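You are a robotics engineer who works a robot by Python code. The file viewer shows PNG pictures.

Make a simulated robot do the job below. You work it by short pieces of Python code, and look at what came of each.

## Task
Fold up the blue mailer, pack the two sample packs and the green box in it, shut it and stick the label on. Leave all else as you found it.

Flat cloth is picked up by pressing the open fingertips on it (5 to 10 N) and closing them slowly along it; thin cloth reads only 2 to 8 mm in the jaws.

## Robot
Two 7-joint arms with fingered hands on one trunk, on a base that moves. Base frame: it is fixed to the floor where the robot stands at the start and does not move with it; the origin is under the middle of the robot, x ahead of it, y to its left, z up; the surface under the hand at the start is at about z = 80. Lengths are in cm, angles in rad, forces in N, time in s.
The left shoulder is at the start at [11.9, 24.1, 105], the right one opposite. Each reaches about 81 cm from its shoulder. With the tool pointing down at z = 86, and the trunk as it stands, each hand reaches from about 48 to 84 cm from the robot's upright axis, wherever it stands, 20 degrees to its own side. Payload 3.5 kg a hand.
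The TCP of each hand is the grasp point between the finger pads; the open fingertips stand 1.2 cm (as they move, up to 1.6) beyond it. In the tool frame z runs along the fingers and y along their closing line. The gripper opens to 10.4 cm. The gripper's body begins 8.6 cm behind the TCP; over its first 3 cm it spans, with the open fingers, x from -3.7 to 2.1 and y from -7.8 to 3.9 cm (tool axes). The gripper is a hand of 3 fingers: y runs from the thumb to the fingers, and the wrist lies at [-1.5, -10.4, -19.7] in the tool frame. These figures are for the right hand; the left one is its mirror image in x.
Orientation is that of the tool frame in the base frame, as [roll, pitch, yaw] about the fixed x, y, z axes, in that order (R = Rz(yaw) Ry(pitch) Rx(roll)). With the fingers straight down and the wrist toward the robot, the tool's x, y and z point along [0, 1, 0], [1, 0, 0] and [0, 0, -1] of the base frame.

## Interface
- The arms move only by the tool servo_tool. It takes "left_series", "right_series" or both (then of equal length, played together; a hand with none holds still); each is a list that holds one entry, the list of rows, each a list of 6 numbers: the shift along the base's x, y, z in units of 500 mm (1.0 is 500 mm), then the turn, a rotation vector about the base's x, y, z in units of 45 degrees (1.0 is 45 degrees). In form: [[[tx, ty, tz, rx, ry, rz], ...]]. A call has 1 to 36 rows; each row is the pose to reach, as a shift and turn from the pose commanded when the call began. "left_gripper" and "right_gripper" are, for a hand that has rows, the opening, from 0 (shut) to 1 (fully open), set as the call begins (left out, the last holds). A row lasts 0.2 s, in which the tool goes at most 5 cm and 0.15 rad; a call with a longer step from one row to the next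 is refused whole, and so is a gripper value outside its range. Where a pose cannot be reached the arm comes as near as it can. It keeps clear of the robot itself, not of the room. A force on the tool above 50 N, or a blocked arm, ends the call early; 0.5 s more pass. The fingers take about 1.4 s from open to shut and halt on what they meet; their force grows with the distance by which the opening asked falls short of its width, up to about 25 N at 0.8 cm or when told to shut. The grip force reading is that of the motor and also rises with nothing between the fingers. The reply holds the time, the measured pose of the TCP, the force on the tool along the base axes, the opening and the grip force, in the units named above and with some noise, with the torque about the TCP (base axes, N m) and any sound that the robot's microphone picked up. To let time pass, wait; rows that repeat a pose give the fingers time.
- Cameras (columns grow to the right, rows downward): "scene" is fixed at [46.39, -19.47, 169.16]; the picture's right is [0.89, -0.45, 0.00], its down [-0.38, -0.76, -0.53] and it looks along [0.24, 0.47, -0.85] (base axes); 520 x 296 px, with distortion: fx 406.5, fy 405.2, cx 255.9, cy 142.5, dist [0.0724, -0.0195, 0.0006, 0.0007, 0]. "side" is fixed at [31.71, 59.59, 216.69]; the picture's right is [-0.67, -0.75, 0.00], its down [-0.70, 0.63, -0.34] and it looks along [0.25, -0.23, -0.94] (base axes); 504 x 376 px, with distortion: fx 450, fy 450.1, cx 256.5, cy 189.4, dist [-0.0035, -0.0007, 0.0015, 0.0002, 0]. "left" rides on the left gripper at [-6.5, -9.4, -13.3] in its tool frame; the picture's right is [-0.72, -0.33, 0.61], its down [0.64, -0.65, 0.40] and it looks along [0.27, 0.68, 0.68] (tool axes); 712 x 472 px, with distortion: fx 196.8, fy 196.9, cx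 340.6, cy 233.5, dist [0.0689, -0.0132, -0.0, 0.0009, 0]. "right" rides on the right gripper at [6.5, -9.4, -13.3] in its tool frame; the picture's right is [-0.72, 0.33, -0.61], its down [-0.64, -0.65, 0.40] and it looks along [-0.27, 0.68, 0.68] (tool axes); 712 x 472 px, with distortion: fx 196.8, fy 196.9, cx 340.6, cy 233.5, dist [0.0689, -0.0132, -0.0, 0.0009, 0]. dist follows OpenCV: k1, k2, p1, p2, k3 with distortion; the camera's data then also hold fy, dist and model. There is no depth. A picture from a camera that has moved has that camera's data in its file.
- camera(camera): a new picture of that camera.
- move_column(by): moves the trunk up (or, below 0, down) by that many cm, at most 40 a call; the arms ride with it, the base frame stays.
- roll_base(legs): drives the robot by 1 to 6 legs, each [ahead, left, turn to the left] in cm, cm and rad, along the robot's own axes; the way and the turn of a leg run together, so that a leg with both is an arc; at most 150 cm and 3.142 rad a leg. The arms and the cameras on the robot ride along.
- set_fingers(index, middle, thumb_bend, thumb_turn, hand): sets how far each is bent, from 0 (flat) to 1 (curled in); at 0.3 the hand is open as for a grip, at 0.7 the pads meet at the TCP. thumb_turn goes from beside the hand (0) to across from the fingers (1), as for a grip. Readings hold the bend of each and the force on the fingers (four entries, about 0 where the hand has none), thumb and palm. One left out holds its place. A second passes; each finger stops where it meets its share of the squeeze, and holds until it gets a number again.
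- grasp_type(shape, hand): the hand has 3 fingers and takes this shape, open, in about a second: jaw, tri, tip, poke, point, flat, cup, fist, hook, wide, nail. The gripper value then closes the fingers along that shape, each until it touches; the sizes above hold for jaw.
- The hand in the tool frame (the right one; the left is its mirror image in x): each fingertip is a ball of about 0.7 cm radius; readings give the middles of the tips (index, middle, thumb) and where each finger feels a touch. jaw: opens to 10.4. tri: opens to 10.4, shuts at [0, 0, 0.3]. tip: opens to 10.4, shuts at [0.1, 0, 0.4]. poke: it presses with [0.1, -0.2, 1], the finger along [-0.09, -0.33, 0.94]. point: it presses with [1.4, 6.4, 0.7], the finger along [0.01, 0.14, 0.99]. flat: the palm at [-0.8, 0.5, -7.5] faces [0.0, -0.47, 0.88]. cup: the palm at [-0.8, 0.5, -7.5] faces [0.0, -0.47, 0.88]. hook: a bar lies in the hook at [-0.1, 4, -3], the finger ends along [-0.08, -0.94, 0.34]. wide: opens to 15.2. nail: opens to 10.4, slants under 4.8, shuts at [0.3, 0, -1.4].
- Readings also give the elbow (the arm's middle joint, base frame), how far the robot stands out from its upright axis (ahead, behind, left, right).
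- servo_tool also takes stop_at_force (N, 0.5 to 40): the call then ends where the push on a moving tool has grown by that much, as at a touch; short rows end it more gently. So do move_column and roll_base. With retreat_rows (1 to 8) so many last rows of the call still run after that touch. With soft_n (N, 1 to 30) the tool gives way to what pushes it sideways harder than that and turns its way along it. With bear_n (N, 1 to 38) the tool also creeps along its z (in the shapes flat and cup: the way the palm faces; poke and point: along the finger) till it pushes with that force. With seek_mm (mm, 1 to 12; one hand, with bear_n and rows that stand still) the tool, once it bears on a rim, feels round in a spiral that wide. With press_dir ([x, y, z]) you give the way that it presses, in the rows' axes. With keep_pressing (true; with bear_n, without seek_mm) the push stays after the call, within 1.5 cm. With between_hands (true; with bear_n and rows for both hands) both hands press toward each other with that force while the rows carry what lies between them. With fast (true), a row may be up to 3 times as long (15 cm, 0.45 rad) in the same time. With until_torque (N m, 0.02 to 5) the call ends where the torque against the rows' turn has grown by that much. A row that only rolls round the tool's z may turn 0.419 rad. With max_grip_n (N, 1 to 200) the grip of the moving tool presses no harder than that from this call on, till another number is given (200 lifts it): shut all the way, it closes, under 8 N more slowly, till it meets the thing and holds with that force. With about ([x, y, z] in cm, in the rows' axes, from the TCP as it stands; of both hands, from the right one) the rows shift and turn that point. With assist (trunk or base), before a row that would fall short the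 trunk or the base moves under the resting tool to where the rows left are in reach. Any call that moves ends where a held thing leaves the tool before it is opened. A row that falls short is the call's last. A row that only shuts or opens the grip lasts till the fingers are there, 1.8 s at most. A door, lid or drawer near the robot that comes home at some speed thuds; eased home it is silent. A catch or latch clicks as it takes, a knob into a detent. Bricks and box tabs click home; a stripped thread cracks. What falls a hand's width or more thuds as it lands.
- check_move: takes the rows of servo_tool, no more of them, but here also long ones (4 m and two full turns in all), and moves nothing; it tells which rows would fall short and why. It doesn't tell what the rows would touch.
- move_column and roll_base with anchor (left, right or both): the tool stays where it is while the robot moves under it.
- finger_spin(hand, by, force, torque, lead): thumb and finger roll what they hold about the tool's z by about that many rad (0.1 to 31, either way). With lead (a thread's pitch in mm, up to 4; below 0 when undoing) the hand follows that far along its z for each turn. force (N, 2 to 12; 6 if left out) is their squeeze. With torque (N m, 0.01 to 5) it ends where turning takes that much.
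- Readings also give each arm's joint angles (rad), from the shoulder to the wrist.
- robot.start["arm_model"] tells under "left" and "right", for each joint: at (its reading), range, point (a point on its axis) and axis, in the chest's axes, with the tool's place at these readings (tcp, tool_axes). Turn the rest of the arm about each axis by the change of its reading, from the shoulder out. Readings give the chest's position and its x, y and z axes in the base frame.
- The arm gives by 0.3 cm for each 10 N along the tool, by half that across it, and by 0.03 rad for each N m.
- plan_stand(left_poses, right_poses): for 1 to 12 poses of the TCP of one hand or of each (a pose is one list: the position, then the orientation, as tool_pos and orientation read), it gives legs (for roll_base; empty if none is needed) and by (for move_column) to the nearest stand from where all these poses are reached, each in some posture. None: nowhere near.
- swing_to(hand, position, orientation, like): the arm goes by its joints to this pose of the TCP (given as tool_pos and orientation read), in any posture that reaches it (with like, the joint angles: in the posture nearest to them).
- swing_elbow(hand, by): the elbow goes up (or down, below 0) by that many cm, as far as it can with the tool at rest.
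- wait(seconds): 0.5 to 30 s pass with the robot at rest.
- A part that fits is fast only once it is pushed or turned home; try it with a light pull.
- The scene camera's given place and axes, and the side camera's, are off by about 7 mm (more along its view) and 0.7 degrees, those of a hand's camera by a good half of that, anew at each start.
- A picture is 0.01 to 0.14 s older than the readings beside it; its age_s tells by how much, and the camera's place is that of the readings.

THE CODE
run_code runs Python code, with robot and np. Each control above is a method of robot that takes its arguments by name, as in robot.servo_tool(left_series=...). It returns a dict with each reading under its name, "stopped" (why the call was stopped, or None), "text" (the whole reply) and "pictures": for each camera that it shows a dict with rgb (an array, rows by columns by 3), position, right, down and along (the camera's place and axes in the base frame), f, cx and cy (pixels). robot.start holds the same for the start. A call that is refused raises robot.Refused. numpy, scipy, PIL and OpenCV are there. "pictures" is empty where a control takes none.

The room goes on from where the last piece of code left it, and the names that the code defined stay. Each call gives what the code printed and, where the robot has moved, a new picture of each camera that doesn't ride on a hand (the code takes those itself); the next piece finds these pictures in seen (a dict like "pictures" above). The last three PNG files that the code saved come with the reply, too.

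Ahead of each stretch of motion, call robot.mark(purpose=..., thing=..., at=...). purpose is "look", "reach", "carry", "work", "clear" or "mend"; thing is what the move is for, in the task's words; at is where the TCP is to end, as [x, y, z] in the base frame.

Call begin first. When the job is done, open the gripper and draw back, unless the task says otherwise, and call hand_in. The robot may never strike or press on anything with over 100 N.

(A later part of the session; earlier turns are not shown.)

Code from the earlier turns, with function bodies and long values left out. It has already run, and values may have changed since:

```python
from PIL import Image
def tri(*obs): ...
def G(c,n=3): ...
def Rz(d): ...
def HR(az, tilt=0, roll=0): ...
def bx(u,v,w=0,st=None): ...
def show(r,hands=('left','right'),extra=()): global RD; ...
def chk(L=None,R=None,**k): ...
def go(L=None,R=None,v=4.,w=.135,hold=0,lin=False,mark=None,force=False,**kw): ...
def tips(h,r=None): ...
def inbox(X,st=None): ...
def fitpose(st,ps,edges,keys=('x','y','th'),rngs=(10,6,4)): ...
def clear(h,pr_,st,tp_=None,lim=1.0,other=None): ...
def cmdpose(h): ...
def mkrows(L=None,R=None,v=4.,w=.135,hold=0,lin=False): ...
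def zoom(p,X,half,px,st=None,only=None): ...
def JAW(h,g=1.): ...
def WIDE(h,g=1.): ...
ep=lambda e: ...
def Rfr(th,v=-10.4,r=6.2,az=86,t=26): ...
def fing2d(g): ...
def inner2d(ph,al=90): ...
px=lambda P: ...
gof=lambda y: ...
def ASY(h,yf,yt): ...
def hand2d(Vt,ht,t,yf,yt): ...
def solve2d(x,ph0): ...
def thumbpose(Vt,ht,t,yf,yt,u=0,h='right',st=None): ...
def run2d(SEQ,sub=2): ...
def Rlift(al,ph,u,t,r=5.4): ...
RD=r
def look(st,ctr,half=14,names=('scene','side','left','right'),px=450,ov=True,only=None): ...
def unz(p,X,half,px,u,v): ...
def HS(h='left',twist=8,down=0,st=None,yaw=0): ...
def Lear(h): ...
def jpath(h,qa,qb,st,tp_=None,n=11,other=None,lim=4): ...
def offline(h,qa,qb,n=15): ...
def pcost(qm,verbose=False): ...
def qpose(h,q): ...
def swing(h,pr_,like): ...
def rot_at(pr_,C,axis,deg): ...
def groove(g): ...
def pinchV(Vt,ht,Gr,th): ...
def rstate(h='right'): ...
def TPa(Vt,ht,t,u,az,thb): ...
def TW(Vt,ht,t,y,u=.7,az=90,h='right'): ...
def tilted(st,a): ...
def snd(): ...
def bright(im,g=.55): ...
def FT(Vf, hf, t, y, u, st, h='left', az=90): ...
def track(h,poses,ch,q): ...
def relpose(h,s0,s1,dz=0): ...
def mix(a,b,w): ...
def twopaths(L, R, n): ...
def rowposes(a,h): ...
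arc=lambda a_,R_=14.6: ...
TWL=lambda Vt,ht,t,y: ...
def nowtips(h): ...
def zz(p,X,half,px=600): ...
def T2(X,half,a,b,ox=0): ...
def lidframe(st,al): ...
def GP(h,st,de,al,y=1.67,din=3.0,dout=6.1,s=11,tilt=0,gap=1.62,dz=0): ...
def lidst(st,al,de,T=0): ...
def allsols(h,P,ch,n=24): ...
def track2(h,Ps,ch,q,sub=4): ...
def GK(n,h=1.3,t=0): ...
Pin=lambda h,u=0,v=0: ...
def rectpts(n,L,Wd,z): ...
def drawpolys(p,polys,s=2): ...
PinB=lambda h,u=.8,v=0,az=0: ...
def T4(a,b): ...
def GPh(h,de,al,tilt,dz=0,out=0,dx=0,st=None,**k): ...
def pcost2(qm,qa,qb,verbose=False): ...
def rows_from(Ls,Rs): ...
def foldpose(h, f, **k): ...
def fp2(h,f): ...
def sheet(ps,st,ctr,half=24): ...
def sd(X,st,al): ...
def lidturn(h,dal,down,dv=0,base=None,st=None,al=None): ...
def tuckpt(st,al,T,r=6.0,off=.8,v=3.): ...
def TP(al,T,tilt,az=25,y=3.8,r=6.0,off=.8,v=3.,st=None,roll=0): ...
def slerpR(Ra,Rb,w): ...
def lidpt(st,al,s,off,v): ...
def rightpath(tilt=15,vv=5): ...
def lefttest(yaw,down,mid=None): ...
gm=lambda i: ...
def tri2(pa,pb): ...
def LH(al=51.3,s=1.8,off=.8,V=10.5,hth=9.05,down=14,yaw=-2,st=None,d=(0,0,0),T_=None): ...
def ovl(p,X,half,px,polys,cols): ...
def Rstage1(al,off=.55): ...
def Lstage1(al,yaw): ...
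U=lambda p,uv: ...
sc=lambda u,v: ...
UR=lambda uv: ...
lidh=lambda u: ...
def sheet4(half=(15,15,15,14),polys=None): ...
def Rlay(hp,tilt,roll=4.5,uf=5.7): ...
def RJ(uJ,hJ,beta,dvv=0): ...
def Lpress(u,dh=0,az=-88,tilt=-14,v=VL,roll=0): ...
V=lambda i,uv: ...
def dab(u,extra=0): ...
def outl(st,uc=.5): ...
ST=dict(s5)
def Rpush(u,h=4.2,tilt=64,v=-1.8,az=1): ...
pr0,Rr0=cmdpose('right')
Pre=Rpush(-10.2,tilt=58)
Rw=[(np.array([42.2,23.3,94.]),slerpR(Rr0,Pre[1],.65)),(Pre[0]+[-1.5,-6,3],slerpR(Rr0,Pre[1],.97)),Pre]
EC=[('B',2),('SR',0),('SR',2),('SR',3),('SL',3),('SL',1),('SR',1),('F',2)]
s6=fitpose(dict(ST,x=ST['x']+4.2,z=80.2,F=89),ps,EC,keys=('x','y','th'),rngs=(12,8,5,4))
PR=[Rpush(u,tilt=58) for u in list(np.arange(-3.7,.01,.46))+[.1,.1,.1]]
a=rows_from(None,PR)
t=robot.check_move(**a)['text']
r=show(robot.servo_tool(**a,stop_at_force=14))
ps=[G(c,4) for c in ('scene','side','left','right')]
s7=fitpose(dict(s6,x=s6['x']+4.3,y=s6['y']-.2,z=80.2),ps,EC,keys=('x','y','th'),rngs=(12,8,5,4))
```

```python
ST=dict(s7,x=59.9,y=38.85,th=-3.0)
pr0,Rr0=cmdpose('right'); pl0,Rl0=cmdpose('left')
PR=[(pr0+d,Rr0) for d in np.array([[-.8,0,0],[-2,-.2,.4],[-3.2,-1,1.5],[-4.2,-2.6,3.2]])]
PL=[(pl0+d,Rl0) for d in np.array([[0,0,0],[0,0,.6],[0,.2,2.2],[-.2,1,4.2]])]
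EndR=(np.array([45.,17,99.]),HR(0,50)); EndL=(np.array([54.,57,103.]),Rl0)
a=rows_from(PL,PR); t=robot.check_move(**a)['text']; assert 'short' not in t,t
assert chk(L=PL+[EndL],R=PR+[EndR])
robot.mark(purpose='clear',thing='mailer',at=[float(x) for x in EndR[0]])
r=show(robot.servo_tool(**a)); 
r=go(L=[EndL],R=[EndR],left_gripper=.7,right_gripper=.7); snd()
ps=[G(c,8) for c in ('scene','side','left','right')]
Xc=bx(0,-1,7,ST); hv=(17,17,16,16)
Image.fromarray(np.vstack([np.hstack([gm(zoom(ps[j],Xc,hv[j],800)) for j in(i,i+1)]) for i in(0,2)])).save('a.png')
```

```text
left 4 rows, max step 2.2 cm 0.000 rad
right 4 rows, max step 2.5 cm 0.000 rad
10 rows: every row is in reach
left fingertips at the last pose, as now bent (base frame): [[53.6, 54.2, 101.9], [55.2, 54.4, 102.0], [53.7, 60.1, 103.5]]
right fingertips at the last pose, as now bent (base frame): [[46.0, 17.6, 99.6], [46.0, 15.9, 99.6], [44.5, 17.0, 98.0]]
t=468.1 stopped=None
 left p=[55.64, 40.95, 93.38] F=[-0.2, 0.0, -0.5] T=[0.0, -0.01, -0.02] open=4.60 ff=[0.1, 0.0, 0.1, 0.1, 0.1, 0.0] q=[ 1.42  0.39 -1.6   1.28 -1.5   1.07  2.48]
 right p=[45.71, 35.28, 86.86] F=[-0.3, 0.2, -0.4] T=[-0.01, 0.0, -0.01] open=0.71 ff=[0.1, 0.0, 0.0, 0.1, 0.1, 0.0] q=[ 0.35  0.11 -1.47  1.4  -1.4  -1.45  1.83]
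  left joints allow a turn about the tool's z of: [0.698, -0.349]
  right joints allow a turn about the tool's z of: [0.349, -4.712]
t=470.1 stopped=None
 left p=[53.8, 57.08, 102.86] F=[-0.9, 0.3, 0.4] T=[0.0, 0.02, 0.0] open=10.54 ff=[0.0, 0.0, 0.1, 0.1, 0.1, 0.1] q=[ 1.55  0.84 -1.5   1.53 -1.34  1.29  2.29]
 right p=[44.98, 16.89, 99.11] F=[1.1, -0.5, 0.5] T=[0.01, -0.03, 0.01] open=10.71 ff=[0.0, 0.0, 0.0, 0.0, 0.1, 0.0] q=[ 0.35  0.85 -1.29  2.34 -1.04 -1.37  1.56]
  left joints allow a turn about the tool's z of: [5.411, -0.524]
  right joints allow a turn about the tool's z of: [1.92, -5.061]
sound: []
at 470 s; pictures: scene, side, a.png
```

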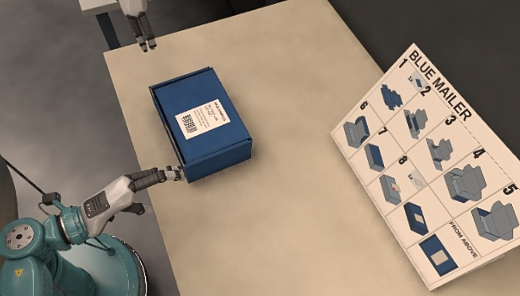

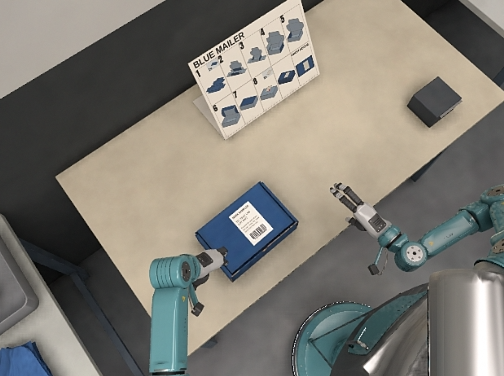

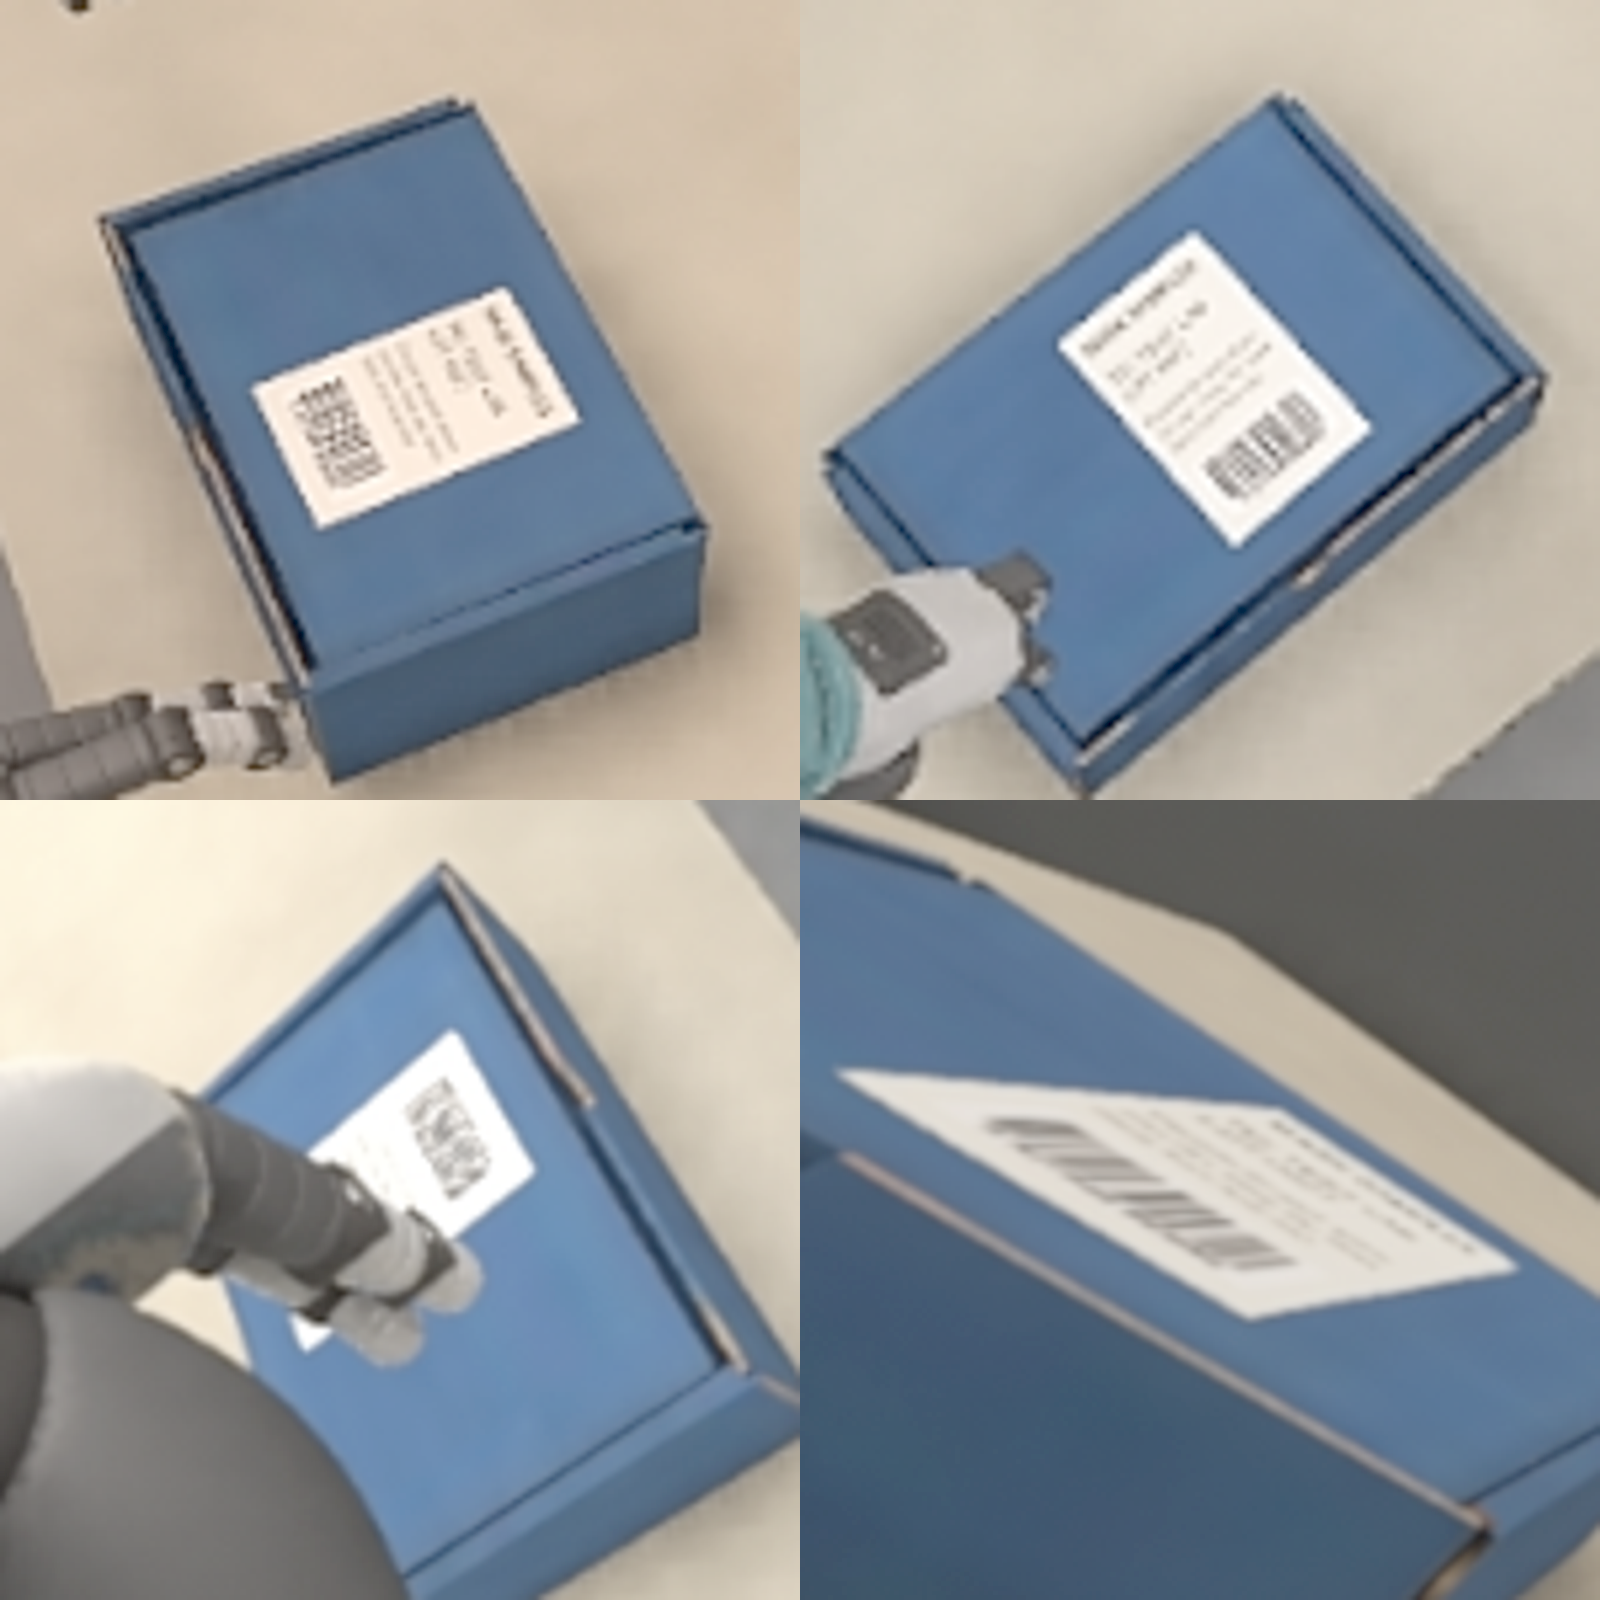

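```python
r=robot.wait(seconds=5); print(r['stopped'],r.get('heard'))
p2=[G(c,8) for c in ('scene','side','left','right')]
for j in(0,3):
    d=np.abs(zoom(p2[j],Xc,15,300).astype(float)-zoom(ps[j],Xc,15,300)); print('change over the wait',j,d.mean().round(2),np.percentile(d,99.5).round(0))
V=lambda i,uv:(ps[i],unz(ps[i],Xc,hv[i],800,*uv))
L3={}
for k,o in {'lab FL':[(0,(505,286)),(1,(257,344)),(3,(482,307))],'lab FR':[(0,(581,421)),(1,(394,230)),(3,(721,468))],'lab NR':[(0,(319,530)),(1,(573,427)),(2,(454,228)),(3,(449,521))],'lab NL':[(0,(249,384)),(1,(435,549)),(2,(536,371)),(3,(33,269))],
 'lid FL':[(0,(131,238)),(1,(277,740)),(2,(716,556))],'lid FR':[(0,(318,658)),(1,(712,378)),(2,(438,97))],'lid BL':[(0,(471,110)),(1,(44,452))],'lid BR':[(0,(697,518)),(1,(474,103))]}.items():
    X,e=tri(*[V(*x) for x in o]); L3[k]=X; print(k,inbox(X,ST).round(2),np.round(e,2))
lab=np.mean([L3[k] for k in L3 if 'lab' in k],0); lid=np.mean([L3[k] for k in L3 if 'lid' in k],0)
hd=lambda d:np.degrees(np.arctan2(d[1],d[0]))
print('label centre - lid centre',(Rz(ST['th']).T@(lab-lid)).round(2),'turn',round(hd(L3['lab FL']+L3['lab FR']-L3['lab NL']-L3['lab NR'])-(hd(L3['lid BL']+L3['lid FL']-L3['lid BR']-L3['lid FR'])-90),1))
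s0=robot.start['pictures']['side']['rgb']
Image.fromarray(np.hstack([s0,p2[1]['rgb']])).resize((1814,677),Image.BICUBIC).save('a.png')
```

```text
None None
change over the wait 0 0.67 14.0
change over the wait 3 2.32 30.0
lab FL [5.78 2.36 8.13] [0.08 0.06 0.06]
lab FR [ 6.18 -5.27  8.02] [0.09 0.03 0.08]
lab NR [-5.26 -5.81  7.68] [0.07 0.02 0.02 0.08]
lab NL [-5.65  1.92  7.78] [0.03 0.12 0.04 0.09]
lid FL [-7.92 11.57  7.54] [0.08 0.25 0.21]
lid FR [ -7.21 -11.61   7.87] [0.11 0.14 0.06]
lid BL [ 7.78 12.18  7.9 ] [0.17 0.17]
lid BR [  8.64 -11.57   7.99] [0.08 0.08]
label centre - lid centre [-0.06 -1.84  0.08] turn 0.6
at 475 s; pictures: scene, side, a.png
```

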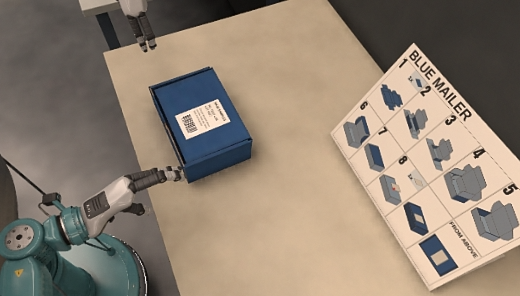

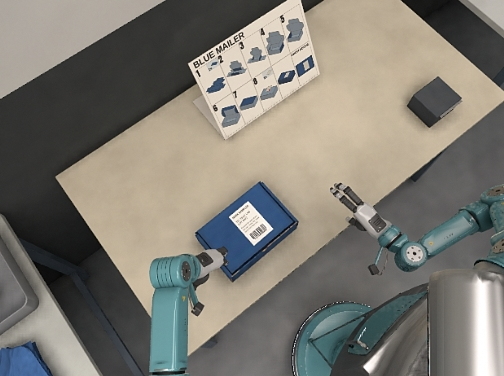

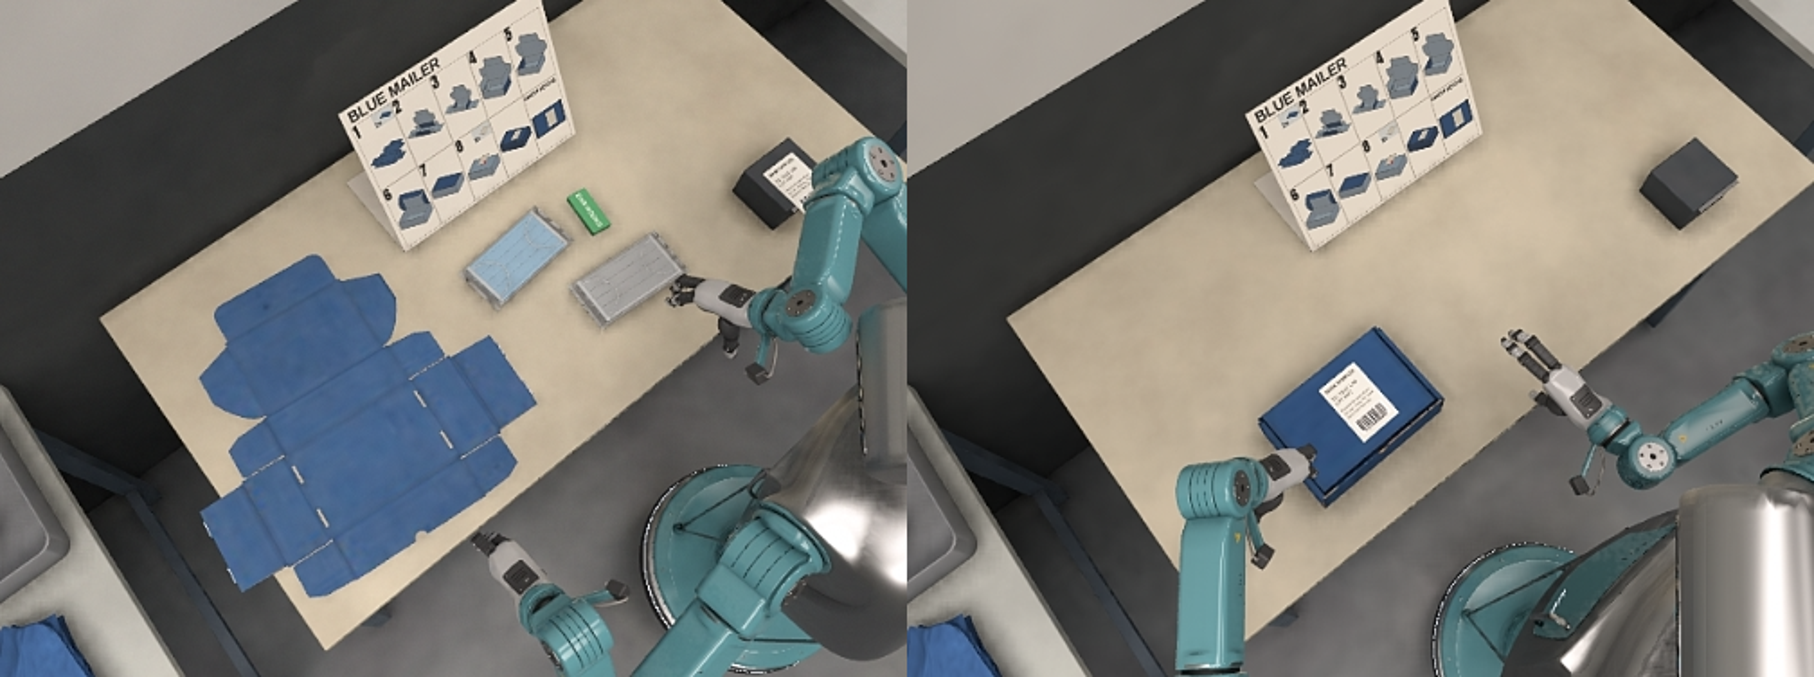

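Request:
hand_in()

```text
Handed in.
```

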